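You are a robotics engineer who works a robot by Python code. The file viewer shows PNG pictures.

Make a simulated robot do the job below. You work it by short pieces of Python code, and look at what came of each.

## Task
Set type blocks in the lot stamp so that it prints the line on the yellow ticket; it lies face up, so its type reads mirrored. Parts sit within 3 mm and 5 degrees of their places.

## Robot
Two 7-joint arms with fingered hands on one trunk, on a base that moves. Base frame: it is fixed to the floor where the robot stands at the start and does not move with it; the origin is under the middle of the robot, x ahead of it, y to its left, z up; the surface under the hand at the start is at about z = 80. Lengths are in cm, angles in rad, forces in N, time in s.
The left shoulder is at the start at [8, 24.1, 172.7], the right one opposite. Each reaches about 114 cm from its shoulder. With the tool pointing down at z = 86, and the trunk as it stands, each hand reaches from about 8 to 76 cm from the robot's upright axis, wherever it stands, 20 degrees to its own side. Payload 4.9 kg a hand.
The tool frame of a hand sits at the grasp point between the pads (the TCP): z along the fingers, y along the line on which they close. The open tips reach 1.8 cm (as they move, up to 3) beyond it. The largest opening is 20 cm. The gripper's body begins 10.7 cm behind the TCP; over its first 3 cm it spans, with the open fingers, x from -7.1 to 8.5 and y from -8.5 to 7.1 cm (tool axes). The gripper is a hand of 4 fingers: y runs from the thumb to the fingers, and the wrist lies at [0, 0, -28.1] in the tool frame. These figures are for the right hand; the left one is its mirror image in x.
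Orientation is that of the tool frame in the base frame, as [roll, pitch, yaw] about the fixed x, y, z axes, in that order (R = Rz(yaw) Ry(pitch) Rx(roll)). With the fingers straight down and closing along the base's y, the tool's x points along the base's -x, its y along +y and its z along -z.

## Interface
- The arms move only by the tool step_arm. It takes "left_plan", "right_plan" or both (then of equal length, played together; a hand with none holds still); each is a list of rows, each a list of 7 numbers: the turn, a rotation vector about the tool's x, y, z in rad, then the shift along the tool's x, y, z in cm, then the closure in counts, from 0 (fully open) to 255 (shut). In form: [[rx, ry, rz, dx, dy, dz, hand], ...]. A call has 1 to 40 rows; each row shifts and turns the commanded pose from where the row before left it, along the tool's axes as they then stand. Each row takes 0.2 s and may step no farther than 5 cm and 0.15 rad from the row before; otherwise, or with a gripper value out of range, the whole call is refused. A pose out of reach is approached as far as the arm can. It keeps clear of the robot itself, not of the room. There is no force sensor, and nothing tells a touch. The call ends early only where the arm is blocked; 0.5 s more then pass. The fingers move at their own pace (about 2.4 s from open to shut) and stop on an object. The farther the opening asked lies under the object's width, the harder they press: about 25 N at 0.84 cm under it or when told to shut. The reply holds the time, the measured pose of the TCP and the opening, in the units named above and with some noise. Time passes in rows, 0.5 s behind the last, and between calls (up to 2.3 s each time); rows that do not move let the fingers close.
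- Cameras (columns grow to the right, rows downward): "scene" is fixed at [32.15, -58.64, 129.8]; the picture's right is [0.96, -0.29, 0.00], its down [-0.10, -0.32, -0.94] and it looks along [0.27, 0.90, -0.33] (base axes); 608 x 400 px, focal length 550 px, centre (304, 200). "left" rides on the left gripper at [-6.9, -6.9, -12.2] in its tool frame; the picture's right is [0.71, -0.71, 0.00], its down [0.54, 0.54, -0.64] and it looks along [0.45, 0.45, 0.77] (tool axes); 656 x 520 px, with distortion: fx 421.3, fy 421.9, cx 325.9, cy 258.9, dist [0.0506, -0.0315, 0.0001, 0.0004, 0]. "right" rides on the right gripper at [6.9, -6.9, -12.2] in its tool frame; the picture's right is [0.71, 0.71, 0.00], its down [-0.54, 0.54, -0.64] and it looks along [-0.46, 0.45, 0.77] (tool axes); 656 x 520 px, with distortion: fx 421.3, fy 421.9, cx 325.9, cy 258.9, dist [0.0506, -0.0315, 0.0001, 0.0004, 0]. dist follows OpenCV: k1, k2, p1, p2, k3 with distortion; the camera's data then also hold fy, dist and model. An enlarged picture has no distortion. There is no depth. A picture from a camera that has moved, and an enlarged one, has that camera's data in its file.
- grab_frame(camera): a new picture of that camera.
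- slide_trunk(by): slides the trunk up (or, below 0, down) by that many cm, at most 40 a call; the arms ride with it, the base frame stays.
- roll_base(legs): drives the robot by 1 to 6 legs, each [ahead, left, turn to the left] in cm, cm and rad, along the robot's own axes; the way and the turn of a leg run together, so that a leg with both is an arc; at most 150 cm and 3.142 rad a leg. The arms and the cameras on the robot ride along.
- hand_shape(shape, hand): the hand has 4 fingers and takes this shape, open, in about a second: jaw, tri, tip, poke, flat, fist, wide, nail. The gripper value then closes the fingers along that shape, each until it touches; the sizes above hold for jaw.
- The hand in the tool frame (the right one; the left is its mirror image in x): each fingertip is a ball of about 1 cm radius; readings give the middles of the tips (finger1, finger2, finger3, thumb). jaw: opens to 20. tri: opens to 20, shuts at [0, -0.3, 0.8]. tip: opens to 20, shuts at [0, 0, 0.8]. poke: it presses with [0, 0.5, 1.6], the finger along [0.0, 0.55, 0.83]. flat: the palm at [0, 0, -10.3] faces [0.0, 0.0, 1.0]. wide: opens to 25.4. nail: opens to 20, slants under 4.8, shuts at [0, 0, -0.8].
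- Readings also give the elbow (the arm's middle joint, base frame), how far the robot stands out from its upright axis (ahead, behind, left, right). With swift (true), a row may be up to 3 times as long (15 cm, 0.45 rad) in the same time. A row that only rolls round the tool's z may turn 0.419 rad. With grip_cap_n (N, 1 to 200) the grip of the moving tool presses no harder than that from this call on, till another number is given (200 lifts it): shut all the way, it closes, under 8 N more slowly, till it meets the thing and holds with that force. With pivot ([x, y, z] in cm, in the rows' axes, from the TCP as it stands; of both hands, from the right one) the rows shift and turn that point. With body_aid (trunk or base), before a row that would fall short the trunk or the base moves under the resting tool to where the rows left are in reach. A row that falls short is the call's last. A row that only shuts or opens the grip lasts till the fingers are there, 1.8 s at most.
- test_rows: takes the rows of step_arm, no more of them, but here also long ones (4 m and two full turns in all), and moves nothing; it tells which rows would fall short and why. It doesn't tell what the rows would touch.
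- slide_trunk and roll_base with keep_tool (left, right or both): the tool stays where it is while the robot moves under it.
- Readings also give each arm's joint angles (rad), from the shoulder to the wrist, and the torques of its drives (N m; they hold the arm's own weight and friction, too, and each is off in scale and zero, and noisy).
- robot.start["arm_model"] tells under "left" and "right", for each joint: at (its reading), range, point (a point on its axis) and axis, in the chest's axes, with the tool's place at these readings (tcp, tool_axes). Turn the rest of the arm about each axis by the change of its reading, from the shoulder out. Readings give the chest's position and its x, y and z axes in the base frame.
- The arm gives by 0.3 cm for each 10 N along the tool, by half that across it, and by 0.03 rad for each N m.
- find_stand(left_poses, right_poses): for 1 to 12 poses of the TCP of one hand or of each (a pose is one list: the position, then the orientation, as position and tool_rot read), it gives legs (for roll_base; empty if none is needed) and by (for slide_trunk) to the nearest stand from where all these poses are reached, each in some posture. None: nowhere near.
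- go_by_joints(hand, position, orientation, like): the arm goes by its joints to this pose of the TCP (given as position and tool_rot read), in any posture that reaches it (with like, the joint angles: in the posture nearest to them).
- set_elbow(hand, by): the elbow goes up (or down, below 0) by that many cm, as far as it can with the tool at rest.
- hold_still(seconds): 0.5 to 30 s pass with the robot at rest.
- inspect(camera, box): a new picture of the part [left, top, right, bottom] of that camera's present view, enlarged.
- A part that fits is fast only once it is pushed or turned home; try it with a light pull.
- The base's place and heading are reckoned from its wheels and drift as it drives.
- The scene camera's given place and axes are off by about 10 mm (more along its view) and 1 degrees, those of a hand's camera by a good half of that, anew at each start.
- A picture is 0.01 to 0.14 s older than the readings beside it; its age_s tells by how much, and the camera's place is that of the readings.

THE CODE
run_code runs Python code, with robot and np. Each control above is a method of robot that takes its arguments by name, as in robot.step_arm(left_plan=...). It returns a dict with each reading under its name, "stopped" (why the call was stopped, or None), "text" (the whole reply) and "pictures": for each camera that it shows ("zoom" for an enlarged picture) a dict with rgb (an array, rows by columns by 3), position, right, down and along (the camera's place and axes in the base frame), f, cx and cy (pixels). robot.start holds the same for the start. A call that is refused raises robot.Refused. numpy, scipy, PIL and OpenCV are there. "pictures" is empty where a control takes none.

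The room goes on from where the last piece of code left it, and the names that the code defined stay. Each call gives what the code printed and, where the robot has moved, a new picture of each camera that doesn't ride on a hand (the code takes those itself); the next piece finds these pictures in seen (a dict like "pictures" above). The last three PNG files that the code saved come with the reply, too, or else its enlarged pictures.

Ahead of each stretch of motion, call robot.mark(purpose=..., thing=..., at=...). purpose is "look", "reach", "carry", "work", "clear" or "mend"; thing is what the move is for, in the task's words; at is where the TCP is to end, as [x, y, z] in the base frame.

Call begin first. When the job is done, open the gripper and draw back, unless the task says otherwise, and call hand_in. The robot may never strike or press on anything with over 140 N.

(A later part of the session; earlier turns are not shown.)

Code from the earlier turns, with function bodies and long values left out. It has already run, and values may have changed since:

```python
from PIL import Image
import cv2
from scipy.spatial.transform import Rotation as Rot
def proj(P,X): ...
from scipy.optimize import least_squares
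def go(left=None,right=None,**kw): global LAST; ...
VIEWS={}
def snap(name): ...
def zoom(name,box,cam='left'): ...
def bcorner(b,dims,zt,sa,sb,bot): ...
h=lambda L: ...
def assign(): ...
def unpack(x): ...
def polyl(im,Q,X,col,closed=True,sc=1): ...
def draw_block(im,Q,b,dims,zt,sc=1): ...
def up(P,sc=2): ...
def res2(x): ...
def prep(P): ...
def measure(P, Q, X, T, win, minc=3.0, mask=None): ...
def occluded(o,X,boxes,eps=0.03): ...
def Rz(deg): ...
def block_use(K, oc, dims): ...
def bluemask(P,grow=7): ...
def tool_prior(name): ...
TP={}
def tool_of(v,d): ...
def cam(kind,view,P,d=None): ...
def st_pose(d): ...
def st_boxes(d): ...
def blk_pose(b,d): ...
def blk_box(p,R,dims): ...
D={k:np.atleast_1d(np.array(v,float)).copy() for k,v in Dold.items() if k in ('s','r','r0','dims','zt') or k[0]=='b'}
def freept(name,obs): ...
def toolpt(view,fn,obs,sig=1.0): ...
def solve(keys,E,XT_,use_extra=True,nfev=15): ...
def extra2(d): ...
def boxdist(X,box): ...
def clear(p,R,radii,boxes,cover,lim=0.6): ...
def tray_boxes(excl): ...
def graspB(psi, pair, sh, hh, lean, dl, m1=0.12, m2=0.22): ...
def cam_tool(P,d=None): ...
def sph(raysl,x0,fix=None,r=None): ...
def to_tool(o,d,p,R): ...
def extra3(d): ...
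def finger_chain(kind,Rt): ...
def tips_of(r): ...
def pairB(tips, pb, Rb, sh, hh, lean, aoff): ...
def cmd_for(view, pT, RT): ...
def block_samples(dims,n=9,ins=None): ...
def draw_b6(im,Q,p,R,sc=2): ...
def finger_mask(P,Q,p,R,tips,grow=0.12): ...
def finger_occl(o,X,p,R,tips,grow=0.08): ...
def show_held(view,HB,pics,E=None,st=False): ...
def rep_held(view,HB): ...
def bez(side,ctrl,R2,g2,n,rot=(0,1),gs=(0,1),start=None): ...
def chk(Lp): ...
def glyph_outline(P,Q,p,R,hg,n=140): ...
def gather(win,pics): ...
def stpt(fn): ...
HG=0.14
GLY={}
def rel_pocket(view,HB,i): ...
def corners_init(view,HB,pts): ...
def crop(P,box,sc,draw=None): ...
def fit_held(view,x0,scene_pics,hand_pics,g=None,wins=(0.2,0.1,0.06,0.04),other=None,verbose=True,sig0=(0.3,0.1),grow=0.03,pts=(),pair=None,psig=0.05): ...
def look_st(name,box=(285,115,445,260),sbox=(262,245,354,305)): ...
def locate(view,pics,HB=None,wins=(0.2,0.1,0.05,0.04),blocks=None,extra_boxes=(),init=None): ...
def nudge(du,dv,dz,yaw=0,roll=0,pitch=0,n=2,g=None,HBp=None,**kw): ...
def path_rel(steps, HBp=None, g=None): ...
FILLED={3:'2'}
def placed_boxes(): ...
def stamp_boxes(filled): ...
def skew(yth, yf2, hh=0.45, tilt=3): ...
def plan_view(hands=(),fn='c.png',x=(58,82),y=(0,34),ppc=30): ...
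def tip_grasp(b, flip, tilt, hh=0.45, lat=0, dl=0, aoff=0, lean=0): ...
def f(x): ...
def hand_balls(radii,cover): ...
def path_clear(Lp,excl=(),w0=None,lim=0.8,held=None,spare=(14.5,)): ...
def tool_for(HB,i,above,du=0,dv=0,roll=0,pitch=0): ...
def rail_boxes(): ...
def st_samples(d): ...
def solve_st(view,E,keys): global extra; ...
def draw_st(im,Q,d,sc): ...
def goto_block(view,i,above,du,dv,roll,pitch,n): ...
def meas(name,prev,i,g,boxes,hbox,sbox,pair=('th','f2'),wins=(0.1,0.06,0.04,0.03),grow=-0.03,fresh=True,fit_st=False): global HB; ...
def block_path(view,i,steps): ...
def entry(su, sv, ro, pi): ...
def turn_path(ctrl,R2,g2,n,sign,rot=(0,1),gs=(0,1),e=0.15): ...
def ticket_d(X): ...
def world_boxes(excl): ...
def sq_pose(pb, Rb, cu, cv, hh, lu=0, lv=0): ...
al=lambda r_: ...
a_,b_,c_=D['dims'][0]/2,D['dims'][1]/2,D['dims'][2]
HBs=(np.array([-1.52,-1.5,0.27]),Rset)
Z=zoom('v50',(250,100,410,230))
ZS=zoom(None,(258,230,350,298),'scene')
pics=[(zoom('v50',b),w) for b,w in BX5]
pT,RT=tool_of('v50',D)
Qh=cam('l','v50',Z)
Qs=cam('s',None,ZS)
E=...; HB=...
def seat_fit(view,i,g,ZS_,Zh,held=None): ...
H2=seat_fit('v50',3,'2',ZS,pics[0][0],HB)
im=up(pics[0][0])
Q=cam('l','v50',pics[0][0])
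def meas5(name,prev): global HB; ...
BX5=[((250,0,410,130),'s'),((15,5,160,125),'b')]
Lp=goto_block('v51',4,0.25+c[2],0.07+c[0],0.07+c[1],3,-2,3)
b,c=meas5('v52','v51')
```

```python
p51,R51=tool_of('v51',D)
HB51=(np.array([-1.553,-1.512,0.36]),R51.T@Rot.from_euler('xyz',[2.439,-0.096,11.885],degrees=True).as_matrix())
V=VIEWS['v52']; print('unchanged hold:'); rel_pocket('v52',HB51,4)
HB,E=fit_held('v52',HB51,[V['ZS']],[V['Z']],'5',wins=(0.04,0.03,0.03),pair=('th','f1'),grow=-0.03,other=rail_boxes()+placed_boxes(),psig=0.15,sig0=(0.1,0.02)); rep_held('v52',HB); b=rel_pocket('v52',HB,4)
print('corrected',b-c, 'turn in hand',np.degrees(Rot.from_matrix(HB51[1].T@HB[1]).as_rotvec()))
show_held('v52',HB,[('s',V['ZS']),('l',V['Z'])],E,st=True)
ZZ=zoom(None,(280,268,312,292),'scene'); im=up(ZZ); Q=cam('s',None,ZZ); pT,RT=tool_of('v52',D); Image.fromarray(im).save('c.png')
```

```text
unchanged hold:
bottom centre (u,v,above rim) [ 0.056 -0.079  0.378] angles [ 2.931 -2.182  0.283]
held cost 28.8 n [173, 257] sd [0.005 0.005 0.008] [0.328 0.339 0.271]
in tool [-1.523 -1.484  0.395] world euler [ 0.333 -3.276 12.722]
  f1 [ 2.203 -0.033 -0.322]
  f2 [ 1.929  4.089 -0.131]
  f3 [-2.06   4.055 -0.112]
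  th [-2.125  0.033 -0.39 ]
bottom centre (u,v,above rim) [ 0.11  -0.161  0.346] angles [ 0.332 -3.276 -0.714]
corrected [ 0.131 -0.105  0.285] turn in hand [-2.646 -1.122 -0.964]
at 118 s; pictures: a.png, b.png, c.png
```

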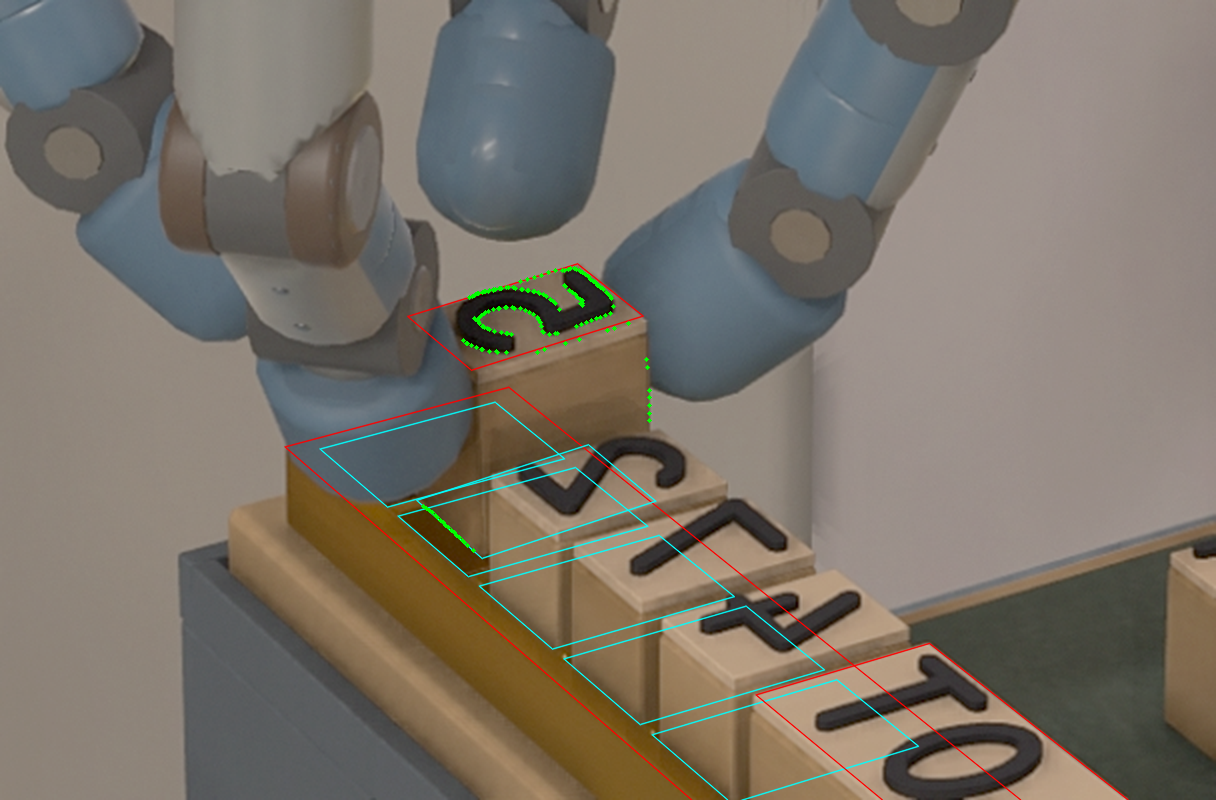

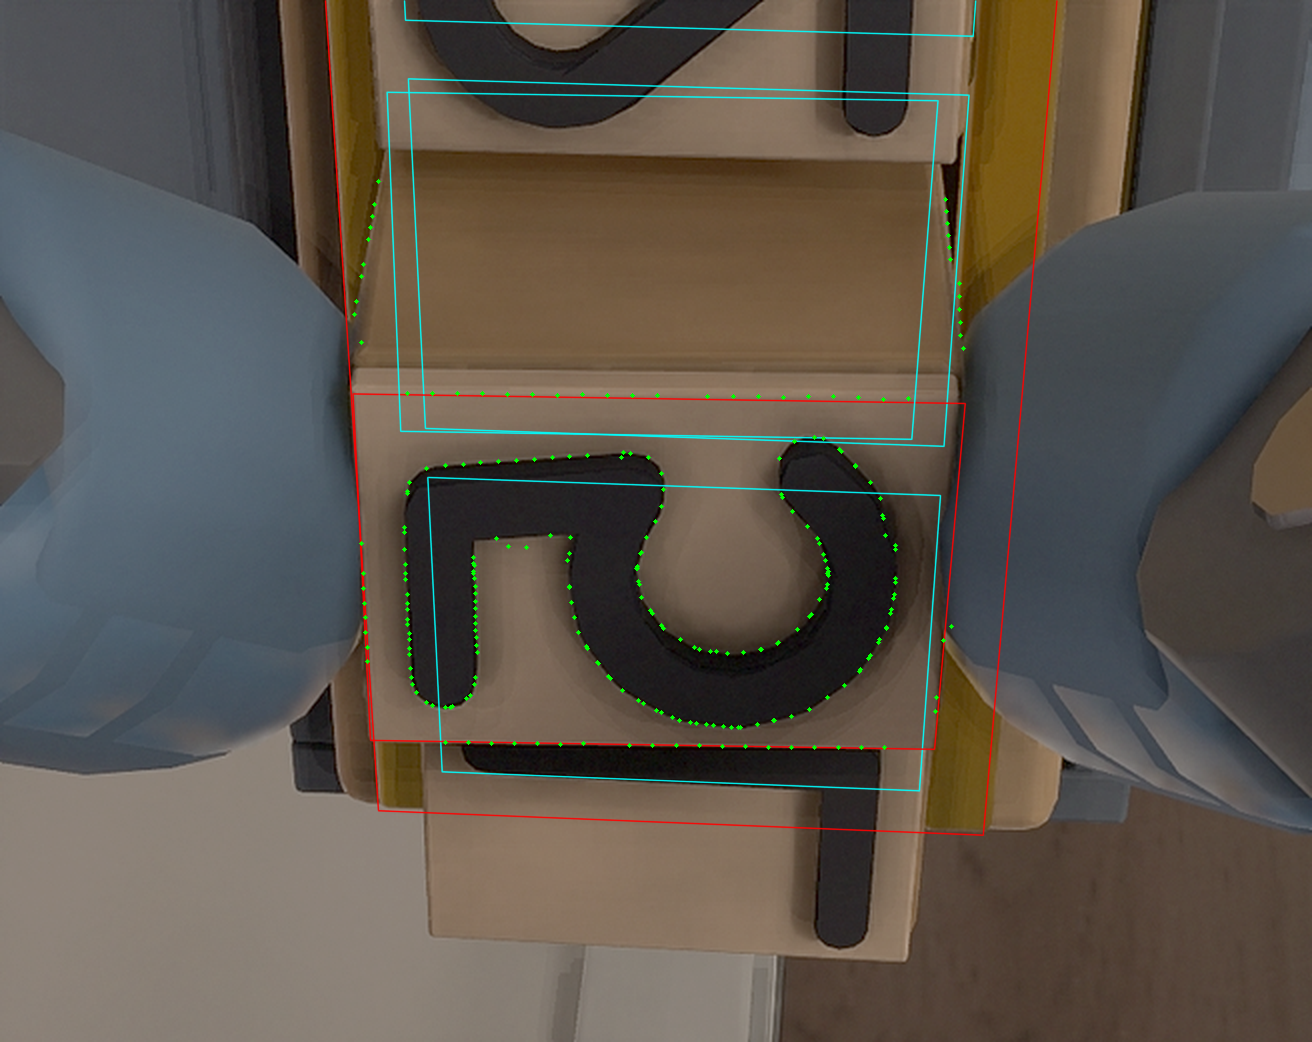

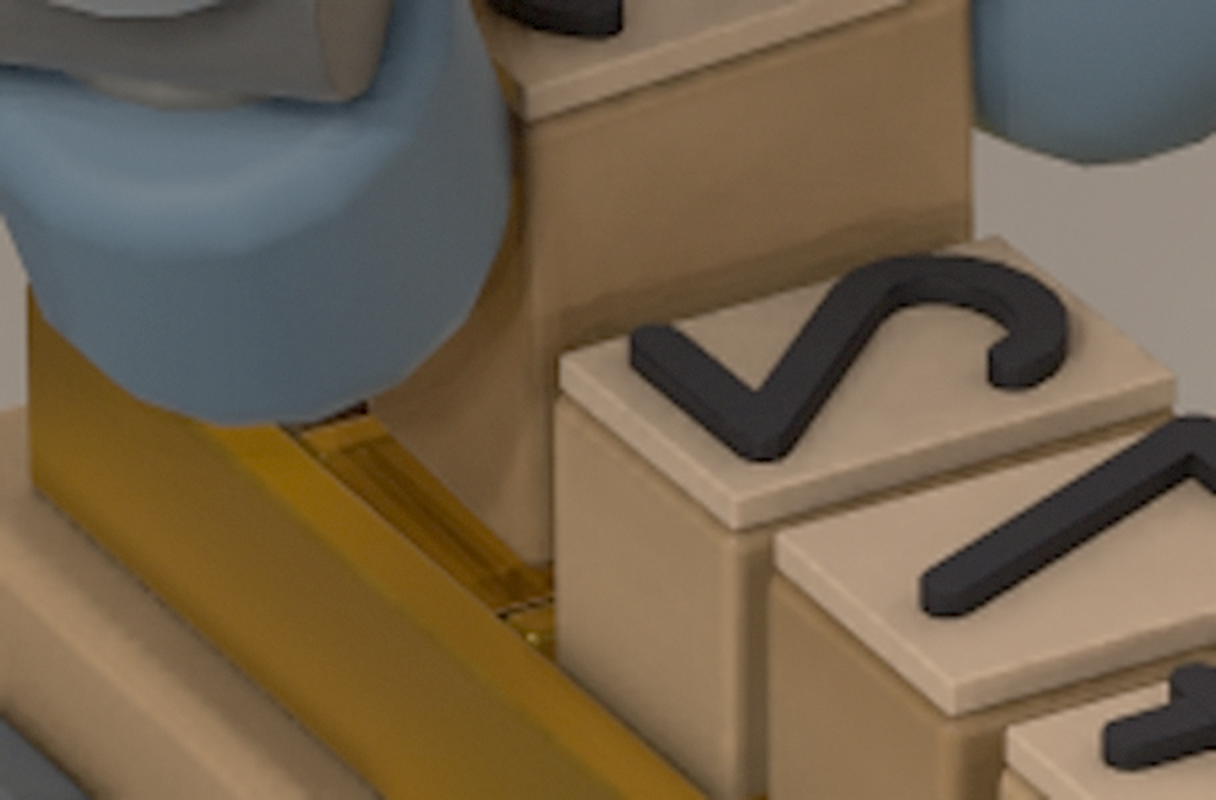

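```python
ps,Rs=st_pose(D)
LM={'2':(ps+Rs@np.array([0.023,-0.035,1.627]),Rs@Rz(0.25)),'L':(ps+Rs@np.array([-0.045,2*D['sd'][0]-0.022,1.635]),Rs@Rz(-0.7))}
X0_,T0_,K_=block_samples(D['dims'],n=21)
def edge_obs(P,Q,pw,Rw,g,win,occ,view,scene):
    pT,RT=tool_of(view,D); o=Q['position']; oc=Rw.T@(o-pw); w=block_use(K_,oc,D['dims']); w[w==0.35]=0.12
    gx,gn=GLY[g]; gx=gx.copy(); v=oc-gx; v[:,2]=0; v/=np.linalg.norm(v,axis=1)[:,None]; gx[:,2]=np.where((gn*v).sum(1)>0,0,HG)
    X=np.vstack([X0_,gx]); T=np.vstack([T0_,np.c_[-gn[:,1],gn[:,0],0*gn[:,0]]]); w=np.r_[w,np.full(len(gx),0.5*np.sqrt(100/len(gx))*(0.6 if scene else 1))]
    Xw=pw+X@Rw.T; px,n,ok=measure(P,Q,Xw,T@Rw.T,max(2,win*P['f']/np.linalg.norm(o-pw)))
    ok&=(w>0)&~occluded(o,Xw,[blk_box(pw,Rw,D['dims'])],0.07)&~finger_occl(o,Xw,pT,RT,tips_of(VIEWS[view]['r']),0.0)&~occluded(o,Xw,occ,-0.05)
    return X[ok],px[ok],n[ok],w[ok]*(1.5 if scene else 1)
def joint(views,HB,wins=(0.1,0.06,0.04,0.03),free_hb=True,scene_from=1):
    p,R=HB
    for it,win in enumerate(wins):
        O=[]
        for v in views:
            V=VIEWS[v]; pT,RT=tool_of(v,D); hb=blk_box(pT+RT@p,RT@R,D['dims']+np.array([0,0,0.0])); pl=dict(zip(FILLED.values(),placed_boxes()))
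            for P in [V['Z'],V['zoom'][-1]]:
                for g in LM: O.append((v,'l',P,g)+edge_obs(P,cam('l',v,P),*LM[g],g,win,rail_boxes()+[hb]+[b for k,b in pl.items() if k!=g],v,False))
            O.append((v,'l',V['Z'],None)+edge_obs(V['Z'],cam('l',v,V['Z']),pT+RT@p,RT@R,'5',min(win,0.06),rail_boxes()+placed_boxes(),v,False))
            if it>=scene_from: O.append((v,'s',V['ZS'],None)+edge_obs(V['ZS'],cam('s',None,V['ZS']),pT+RT@p,RT@R,'5',win,rail_boxes()+placed_boxes(),v,True))
        O=[o for o in O if len(o[4])]
        def f(x):
            d=dict(D)
            for j,v in enumerate(views): d[v]=x[6+6*j:12+6*j]
            Rn=Rot.from_rotvec(x[3:6]).as_matrix()@R; out=[]
            for v,k,P,g,X,px,n,w in O:
                if g: pw,Rw=LM[g]
                else: pT,RT=tool_of(v,d); pw,Rw=pT+RT@(p+x[:3]),RT@Rn
                r_=((proj(cam(k,v if k=='l' else None,P,d),pw+X@Rw.T)-px)*n).sum(1)/1.2; out.append(np.sign(r_)*np.sqrt(np.log1p(r_*r_)+1e-12)*w)
            return np.concatenate(out+[x[:3]/(0.1 if free_hb else 1e-3),x[3:6]/(0.02 if free_hb else 1e-4)]+[(d[v]-np.r_[0.07,0.05,0.02,0,0,0])/np.r_[0.06,0.06,0.06,0.0007,0.0007,0.0007] for v in views])
        s=least_squares(f,np.concatenate([np.zeros(6)]+[D[v] for v in views]),x_scale='jac'); p=p+s.x[:3]; R=Rot.from_rotvec(s.x[3:6]).as_matrix()@R
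        for j,v in enumerate(views): D[v]=s.x[6+6*j:12+6*j].copy()
    print('joint cost',round(s.cost,1),[(o[0],o[1],o[3],len(o[4])) for o in O])
    for v in views:
        pT,RT=tool_of(v,D); print(v,'d',D[v][:3],1000*D[v][3:],'true-cmd',pT-VIEWS[v]['cmd'][0]); rel_pocket(v,(p,R),4)
    return (p,R),O
D51,D52=D['v51'].copy(),D['v52'].copy()
HB,O=joint(['v51','v52'],HB51,wins=(0.08,0.06,0.05,0.04,0.03),scene_from=1); rep_held('v52',HB)
def show_joint(v,O):
    V=VIEWS[v]; pT,RT=tool_of(v,D)
    for fn,k,P in (('a.png','s',V['ZS']),('b.png','l',V['Z'])):
        im=up(P); Q=cam(k,v if k=='l' else None,P); draw_st(im,Q,D,2); draw_b6(im,Q,pT+RT@HB[0],RT@HB[1])
        for o in O:
            if o[2] is P:
                for q in o[5]: cv2.circle(im,(int(q[0]*2+.5),int(q[1]*2+.5)),2,(0,255,0),-1)
        Image.fromarray(im).save(fn)
show_joint('v52',O)
```

```text
joint cost 127.3 [('v51', 'l', '2', 87), ('v51', 'l', 'L', 97), ('v51', 'l', '2', 279), ('v51', 'l', None, 277), ('v51', 's', None, 184), ('v52', 'l', '2', 105), ('v52', 'l', 'L', 100), ('v52', 'l', '2', 274), ('v52', 'l', None, 265), ('v52', 's', None, 184)]
v51 d [ 0.119  0.123 -0.028] [-0.301  0.12   1.789] true-cmd [-0.134  0.057 -0.044]
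bottom centre (u,v,above rim) [ 0.051 -0.034  0.352] angles [ 0.862 -0.729 -1.659]
v52 d [0.076 0.131 0.008] [-0.108  0.185  1.877] true-cmd [-0.118 -0.023  0.01 ]
bottom centre (u,v,above rim) [ 0.114 -0.088  0.322] angles [ 1.369 -2.793  0.166]
in tool [-1.576 -1.529  0.293] world euler [ 1.37  -2.793 13.603]
  f1 [ 2.201  0.005 -0.401]
  f2 [ 1.981  4.133 -0.29 ]
  f3 [-2.008  4.153 -0.305]
  th [-2.125  0.127 -0.507]
at 118 s; pictures: a.png, b.png
```

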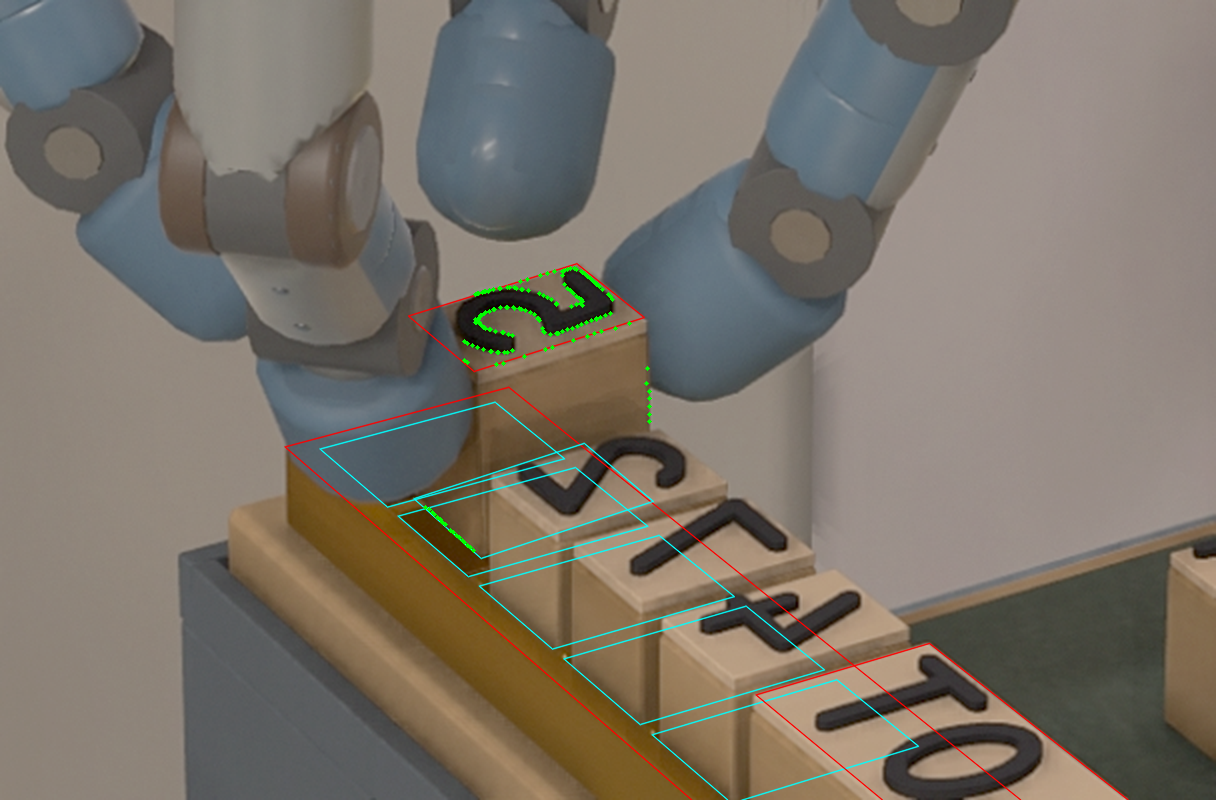

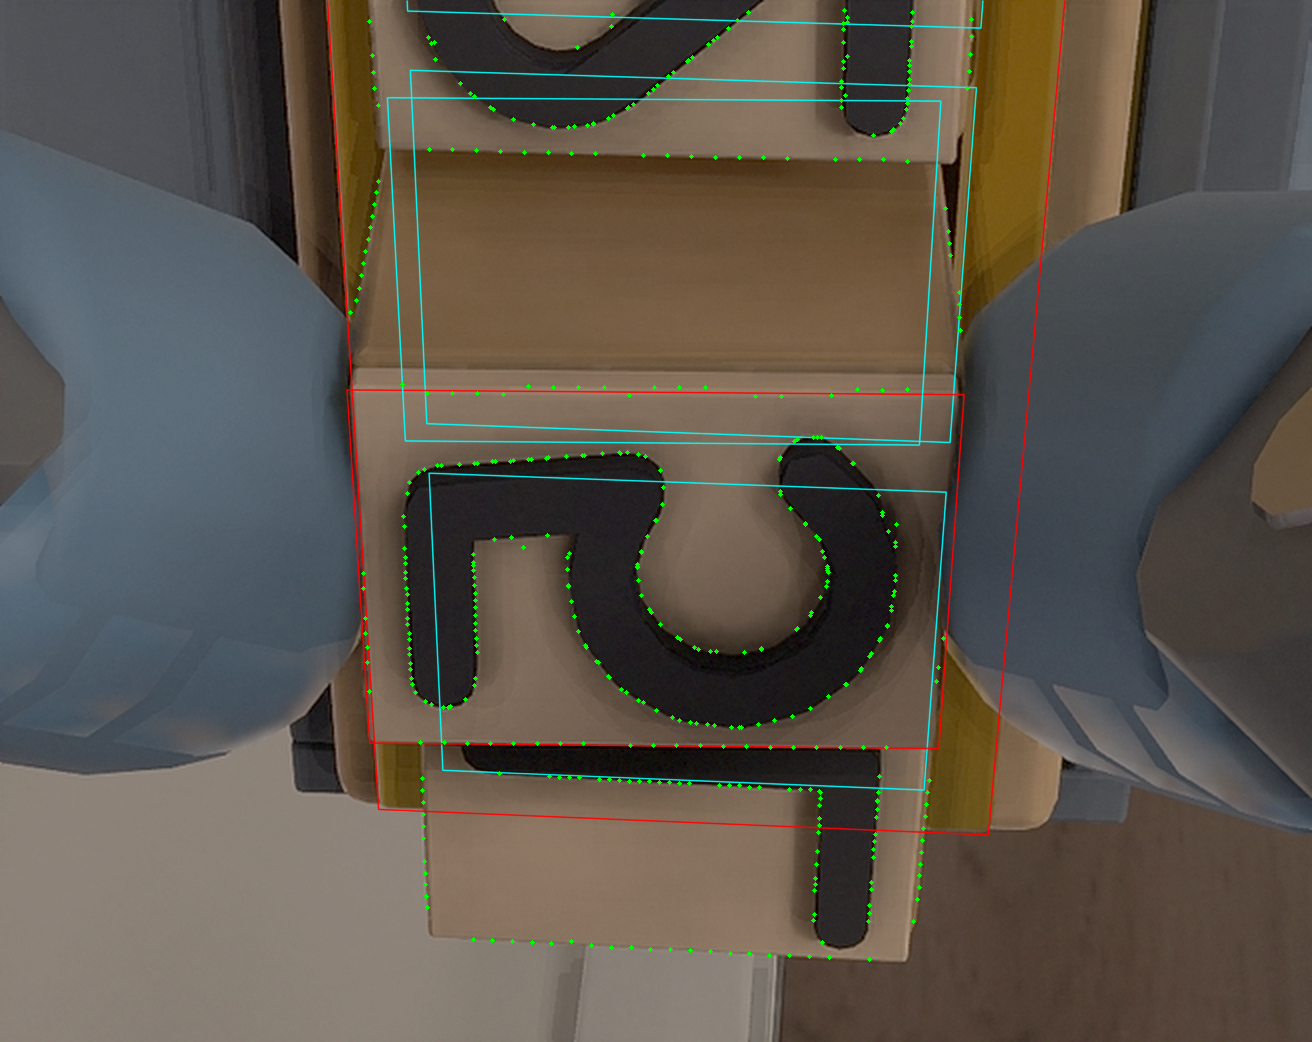

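```python
Z48=VIEWS['v48']['zoom'][0]; Q=cam('l','v48',Z48); pb5,Rb5=blk_pose('5',D)
gold=GLY['5']; gnew=_go2(Q,Q,pb5,Rb5,HG,fr=0.33)
print('old',len(gold[0]),gold[0].min(0),gold[0].max(0)); print('new',len(gnew[0]),gnew[0].min(0),gnew[0].max(0))
im=np.full((700,900,3),255,np.uint8)
for G,col in ((gold,(255,0,0)),(gnew,(0,0,255))):
    for q in G[0]: cv2.circle(im,(int(450+q[0]*330),int(350-q[1]*330)),2,col,-1)
Image.fromarray(im).save('c.png')
GLY['5']=gnew
V=VIEWS['v52']; D['v51'],D['v52']=D51.copy(),D52.copy()
for v in ('v51','v52'): D[v][:3]+=np.array([0,0.07,-0.08])
HB,O=joint(['v51','v52'],(HB51[0]+np.array([-0.02,-0.02,-0.05]),HB51[1]),wins=(0.06,0.04,0.03,0.025,0.025),scene_from=1); rep_held('v52',HB)
show_joint('v52',O)
```

```text
old 224 [-1.022 -0.667  0.   ] [1.054 0.677 0.   ]
new 121 [-1.044 -0.651  0.   ] [1.041 0.675 0.   ]
joint cost 91.5 [('v51', 'l', '2', 76), ('v51', 'l', 'L', 96), ('v51', 'l', '2', 229), ('v51', 'l', None, 186), ('v51', 's', None, 119), ('v52', 'l', '2', 101), ('v52', 'l', 'L', 100), ('v52', 'l', '2', 233), ('v52', 'l', None, 185), ('v52', 's', None, 133)]
v51 d [ 0.118  0.123 -0.026] [-0.437  0.081  1.795] true-cmd [-0.135  0.057 -0.042]
bottom centre (u,v,above rim) [ 0.049 -0.     0.362] angles [ 1.922 -0.377 -2.045]
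v52 d [ 0.076  0.136 -0.001] [0.117 0.241 1.659] true-cmd [-0.117 -0.017  0.   ]
bottom centre (u,v,above rim) [ 0.113 -0.049  0.321] angles [ 2.465 -2.437 -0.231]
in tool [-1.597 -1.53   0.284] world euler [ 2.465 -2.437 13.206]
  f1 [ 2.189  0.029 -0.396]
  f2 [ 1.94   4.157 -0.363]
  f3 [-2.049  4.149 -0.403]
  th [-2.137  0.119 -0.53 ]
at 118 s; pictures: c.png, a.png, b.png
```

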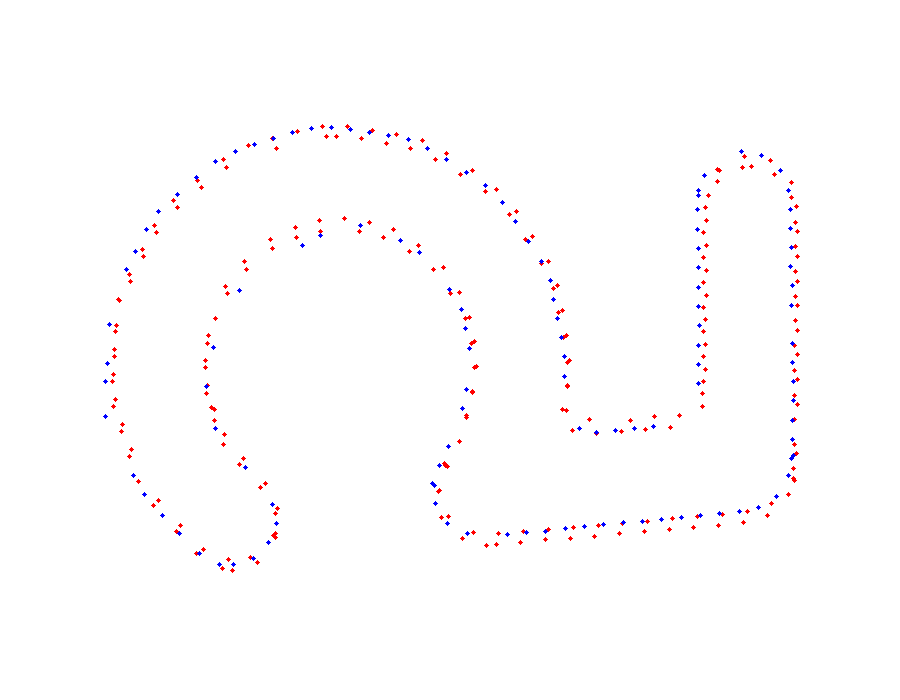

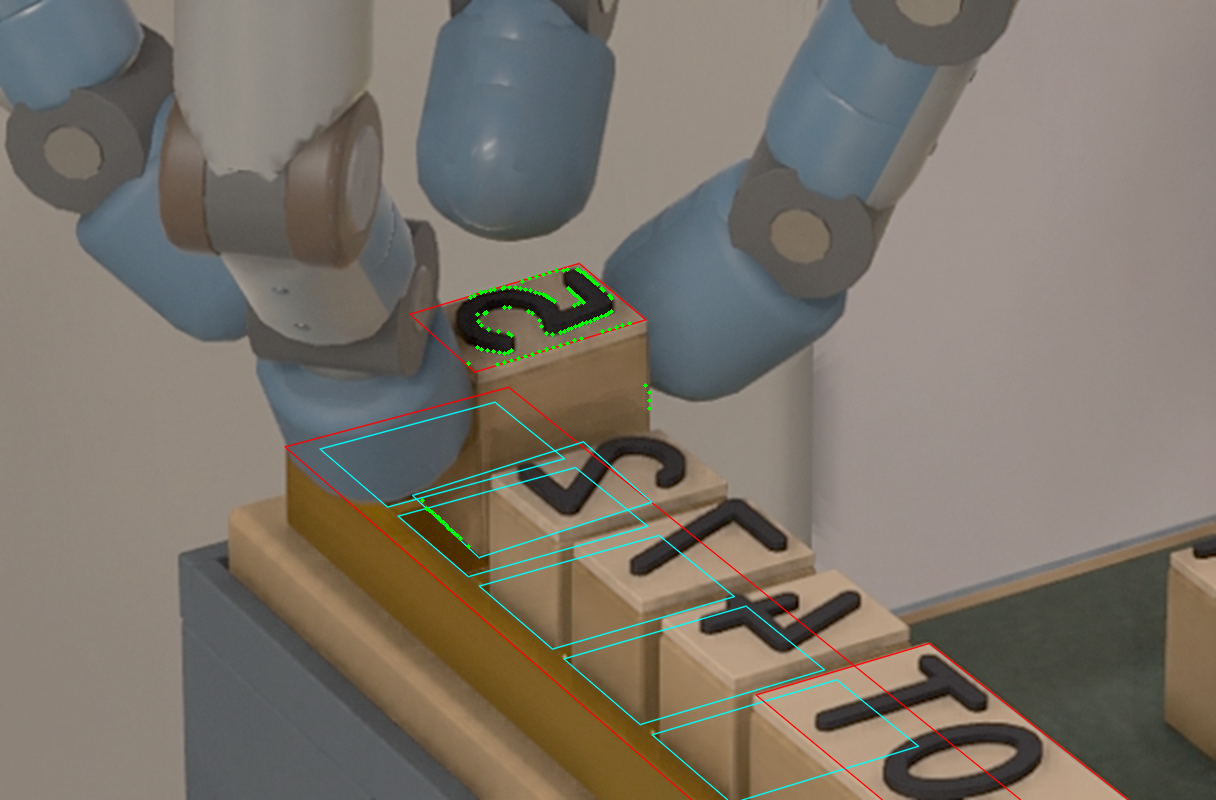

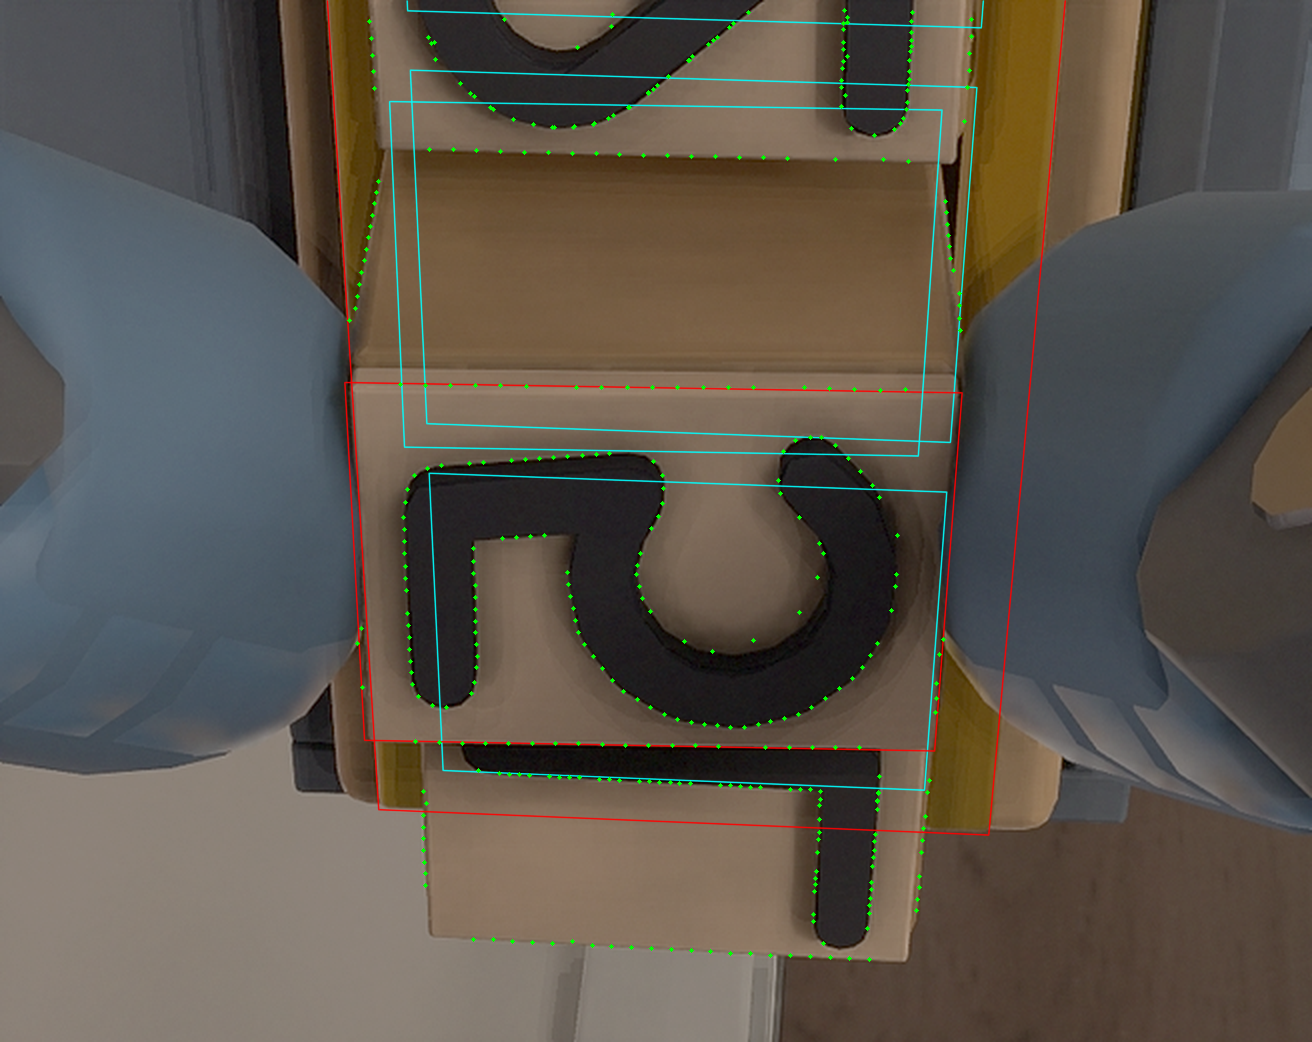

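```python
Lp=block_path('v52',4,[(0.08,0.06,0.2,3,-2),(0.07,0.05,0.08,3,-2)])
r=go(left=Lp)
def look5(name,prev,free=False):
    global HB
    snap(name); V=VIEWS[name]; V['Z']=zoom(name,(250,100,410,230)); V['ZS']=zoom(None,(258,240,350,305),'scene'); zoom(name,(250,30,410,160))
    TP.pop(name,None); D[name]=np.zeros(6); p0_,_=tool_of(name,D); pi_,_=tool_of(prev,D)
    D[name][:3]=0.5*((V['cmd'][0]+pi_-VIEWS[prev]['cmd'][0])-p0_)+0.5*D[prev][:3]; D[name][3:]=D[prev][3:]
    H,O=joint([name],HB,wins=(0.15,0.08,0.05,0.04,0.03),free_hb=free,scene_from=2)
    HB=H; show_joint(name,O); return O
O=look5('v53','v52')
```

```text
t 118.8 stopped None pos [52.82, 19.73, 92.44] err [-0.263  0.065  0.137] roterr(mrad) [ 2.972 -1.666 -5.612] w 3.98
 tips [[-3.19, 0.01, 0.91], [-0.07, 2.78, 0.8], [2.77, -0.02, 0.75], [0.01, -2.96, 0.77]]  q [-0.059, -0.028, -0.099, 1.834, -0.105, -1.782, 1.159]  tau [-0.48, 13.68, 0.02, 13.07, -0.17, 0.19, 0.06] chest [0.63, -0.06, 159.7]
cam in tool [ -6.905  -6.931 -12.011] [0.4553, 0.4548, 0.7654]
joint cost 76.2 [('v53', 'l', '2', 86), ('v53', 'l', 'L', 104), ('v53', 'l', '2', 274), ('v53', 'l', None, 154), ('v53', 's', None, 86)]
v53 d [ 0.141  0.066 -0.088] [-0.353  0.119  2.2  ] true-cmd [-0.125  0.12  -0.05 ]
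bottom centre (u,v,above rim) [0.08  0.204 0.017] angles [ 3.348 -1.885 -0.255]
at 119 s; pictures: scene, a.png, b.png
```

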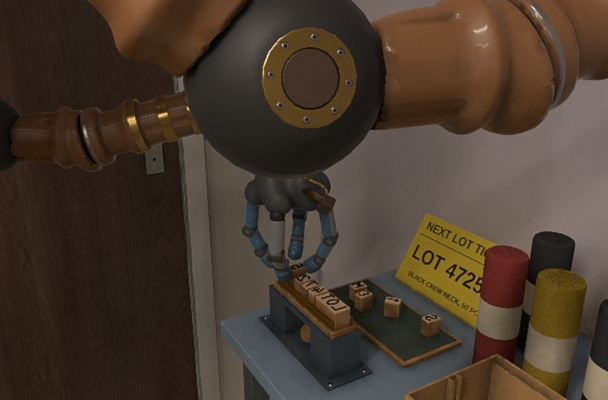

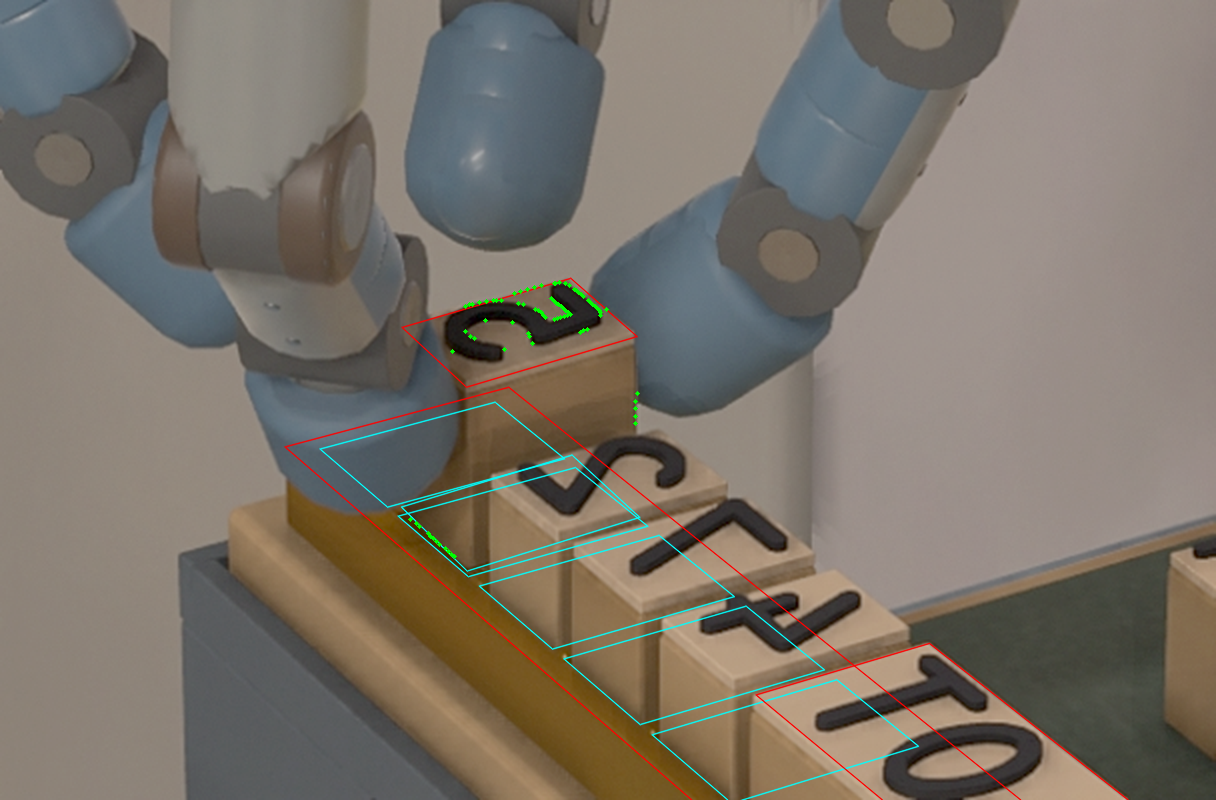

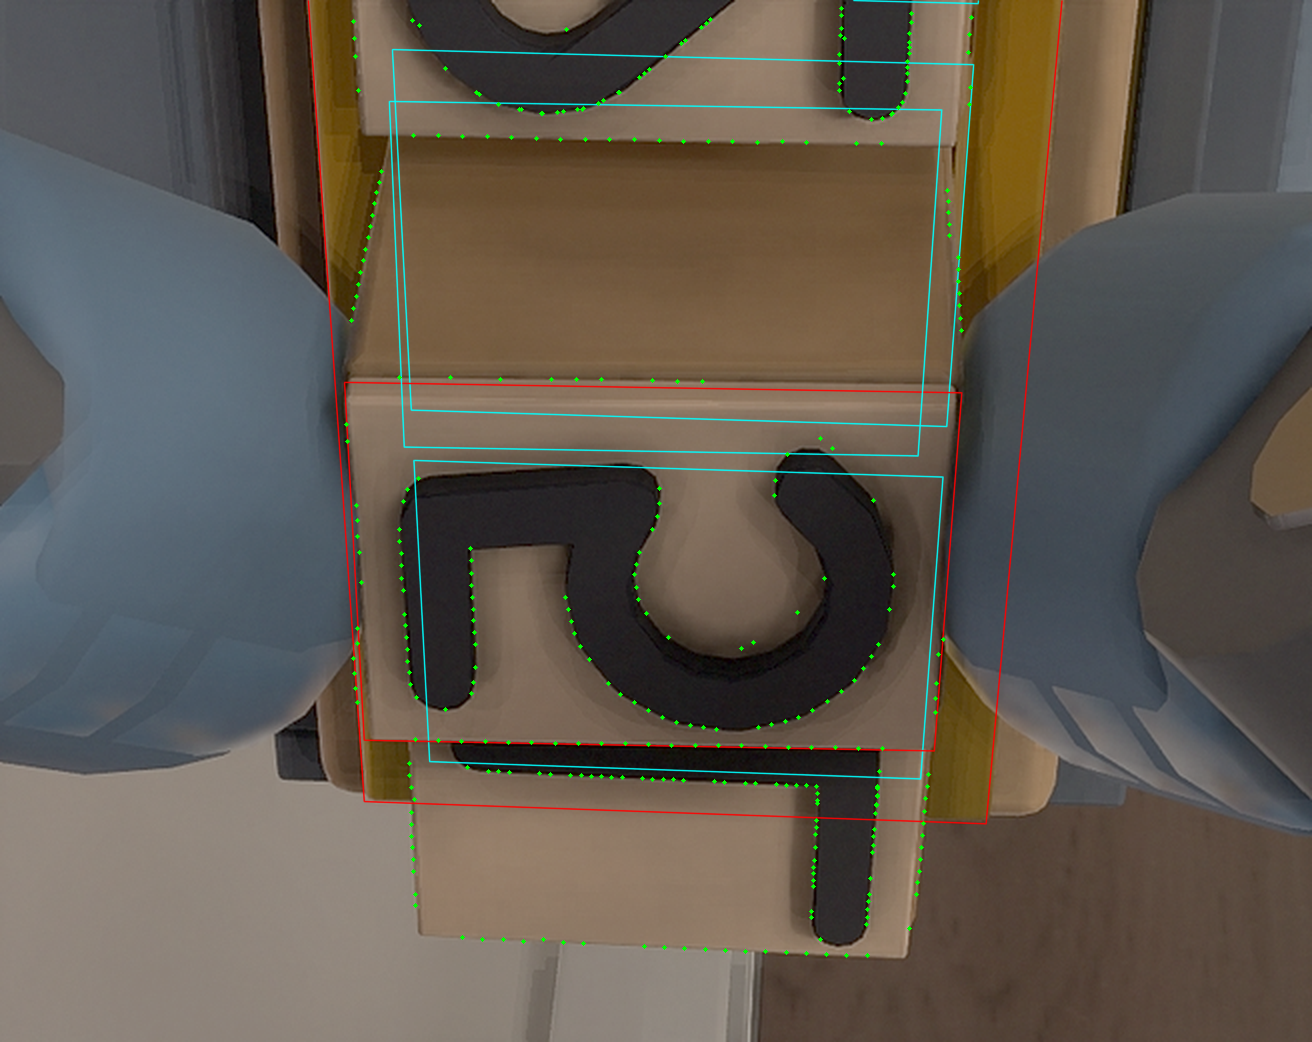

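```python
HB52=HB
H0=(HB52[0]+HB52[1]@np.array([0.01,0.02,0.02]),HB52[1]@Rot.from_euler('x',-2.5,degrees=True).as_matrix())
HB,O=joint(['v53'],H0,wins=(0.08,0.06,0.04,0.03,0.025),free_hb=True,scene_from=1); rep_held('v53',HB)
print('turn in hand',np.degrees(Rot.from_matrix(HB52[1].T@HB[1]).as_rotvec()),'shift',HB52[1].T@(HB[0]-HB52[0]))
pT,RT=tool_of('v53',D)
print({(sa,sb):(Rs.T@(pT+RT@(HB[0]+HB[1]@np.array([sa*a_,sb*b_,-c_]))-ps)-np.array([0,D['sd'][0],0])).round(3).tolist() for sa in(1,-1) for sb in (1,-1)})
show_joint('v53',O)
ZZ=zoom(None,(280,268,312,292),'scene'); Image.fromarray(up(ZZ)).save('c.png')
```

```text
joint cost 55.5 [('v53', 'l', '2', 79), ('v53', 'l', 'L', 100), ('v53', 'l', '2', 235), ('v53', 'l', None, 199), ('v53', 's', None, 132)]
v53 d [ 0.14   0.069 -0.094] [-0.306  0.075  2.163] true-cmd [-0.126  0.124 -0.056]
bottom centre (u,v,above rim) [0.028 0.062 0.041] angles [ 0.146 -0.666  0.198]
in tool [-1.598 -1.517  0.25 ] world euler [ 0.146 -0.666 13.634]
  f1 [ 2.233  0.007 -0.563]
  f2 [ 1.967  4.149 -0.125]
  f3 [-2.02   4.174 -0.249]
  th [-2.133  0.159 -0.604]
turn in hand [-3.194  1.235  0.417] shift [0.008 0.009 0.035]
{(1, 1): [1.32, 0.962, 0.058], (1, -1): [1.326, -0.828, 0.053], (-1, 1): [-1.27, 0.953, 0.028], (-1, -1): [-1.264, -0.837, 0.023]}
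at 119 s; pictures: a.png, b.png, c.png
```

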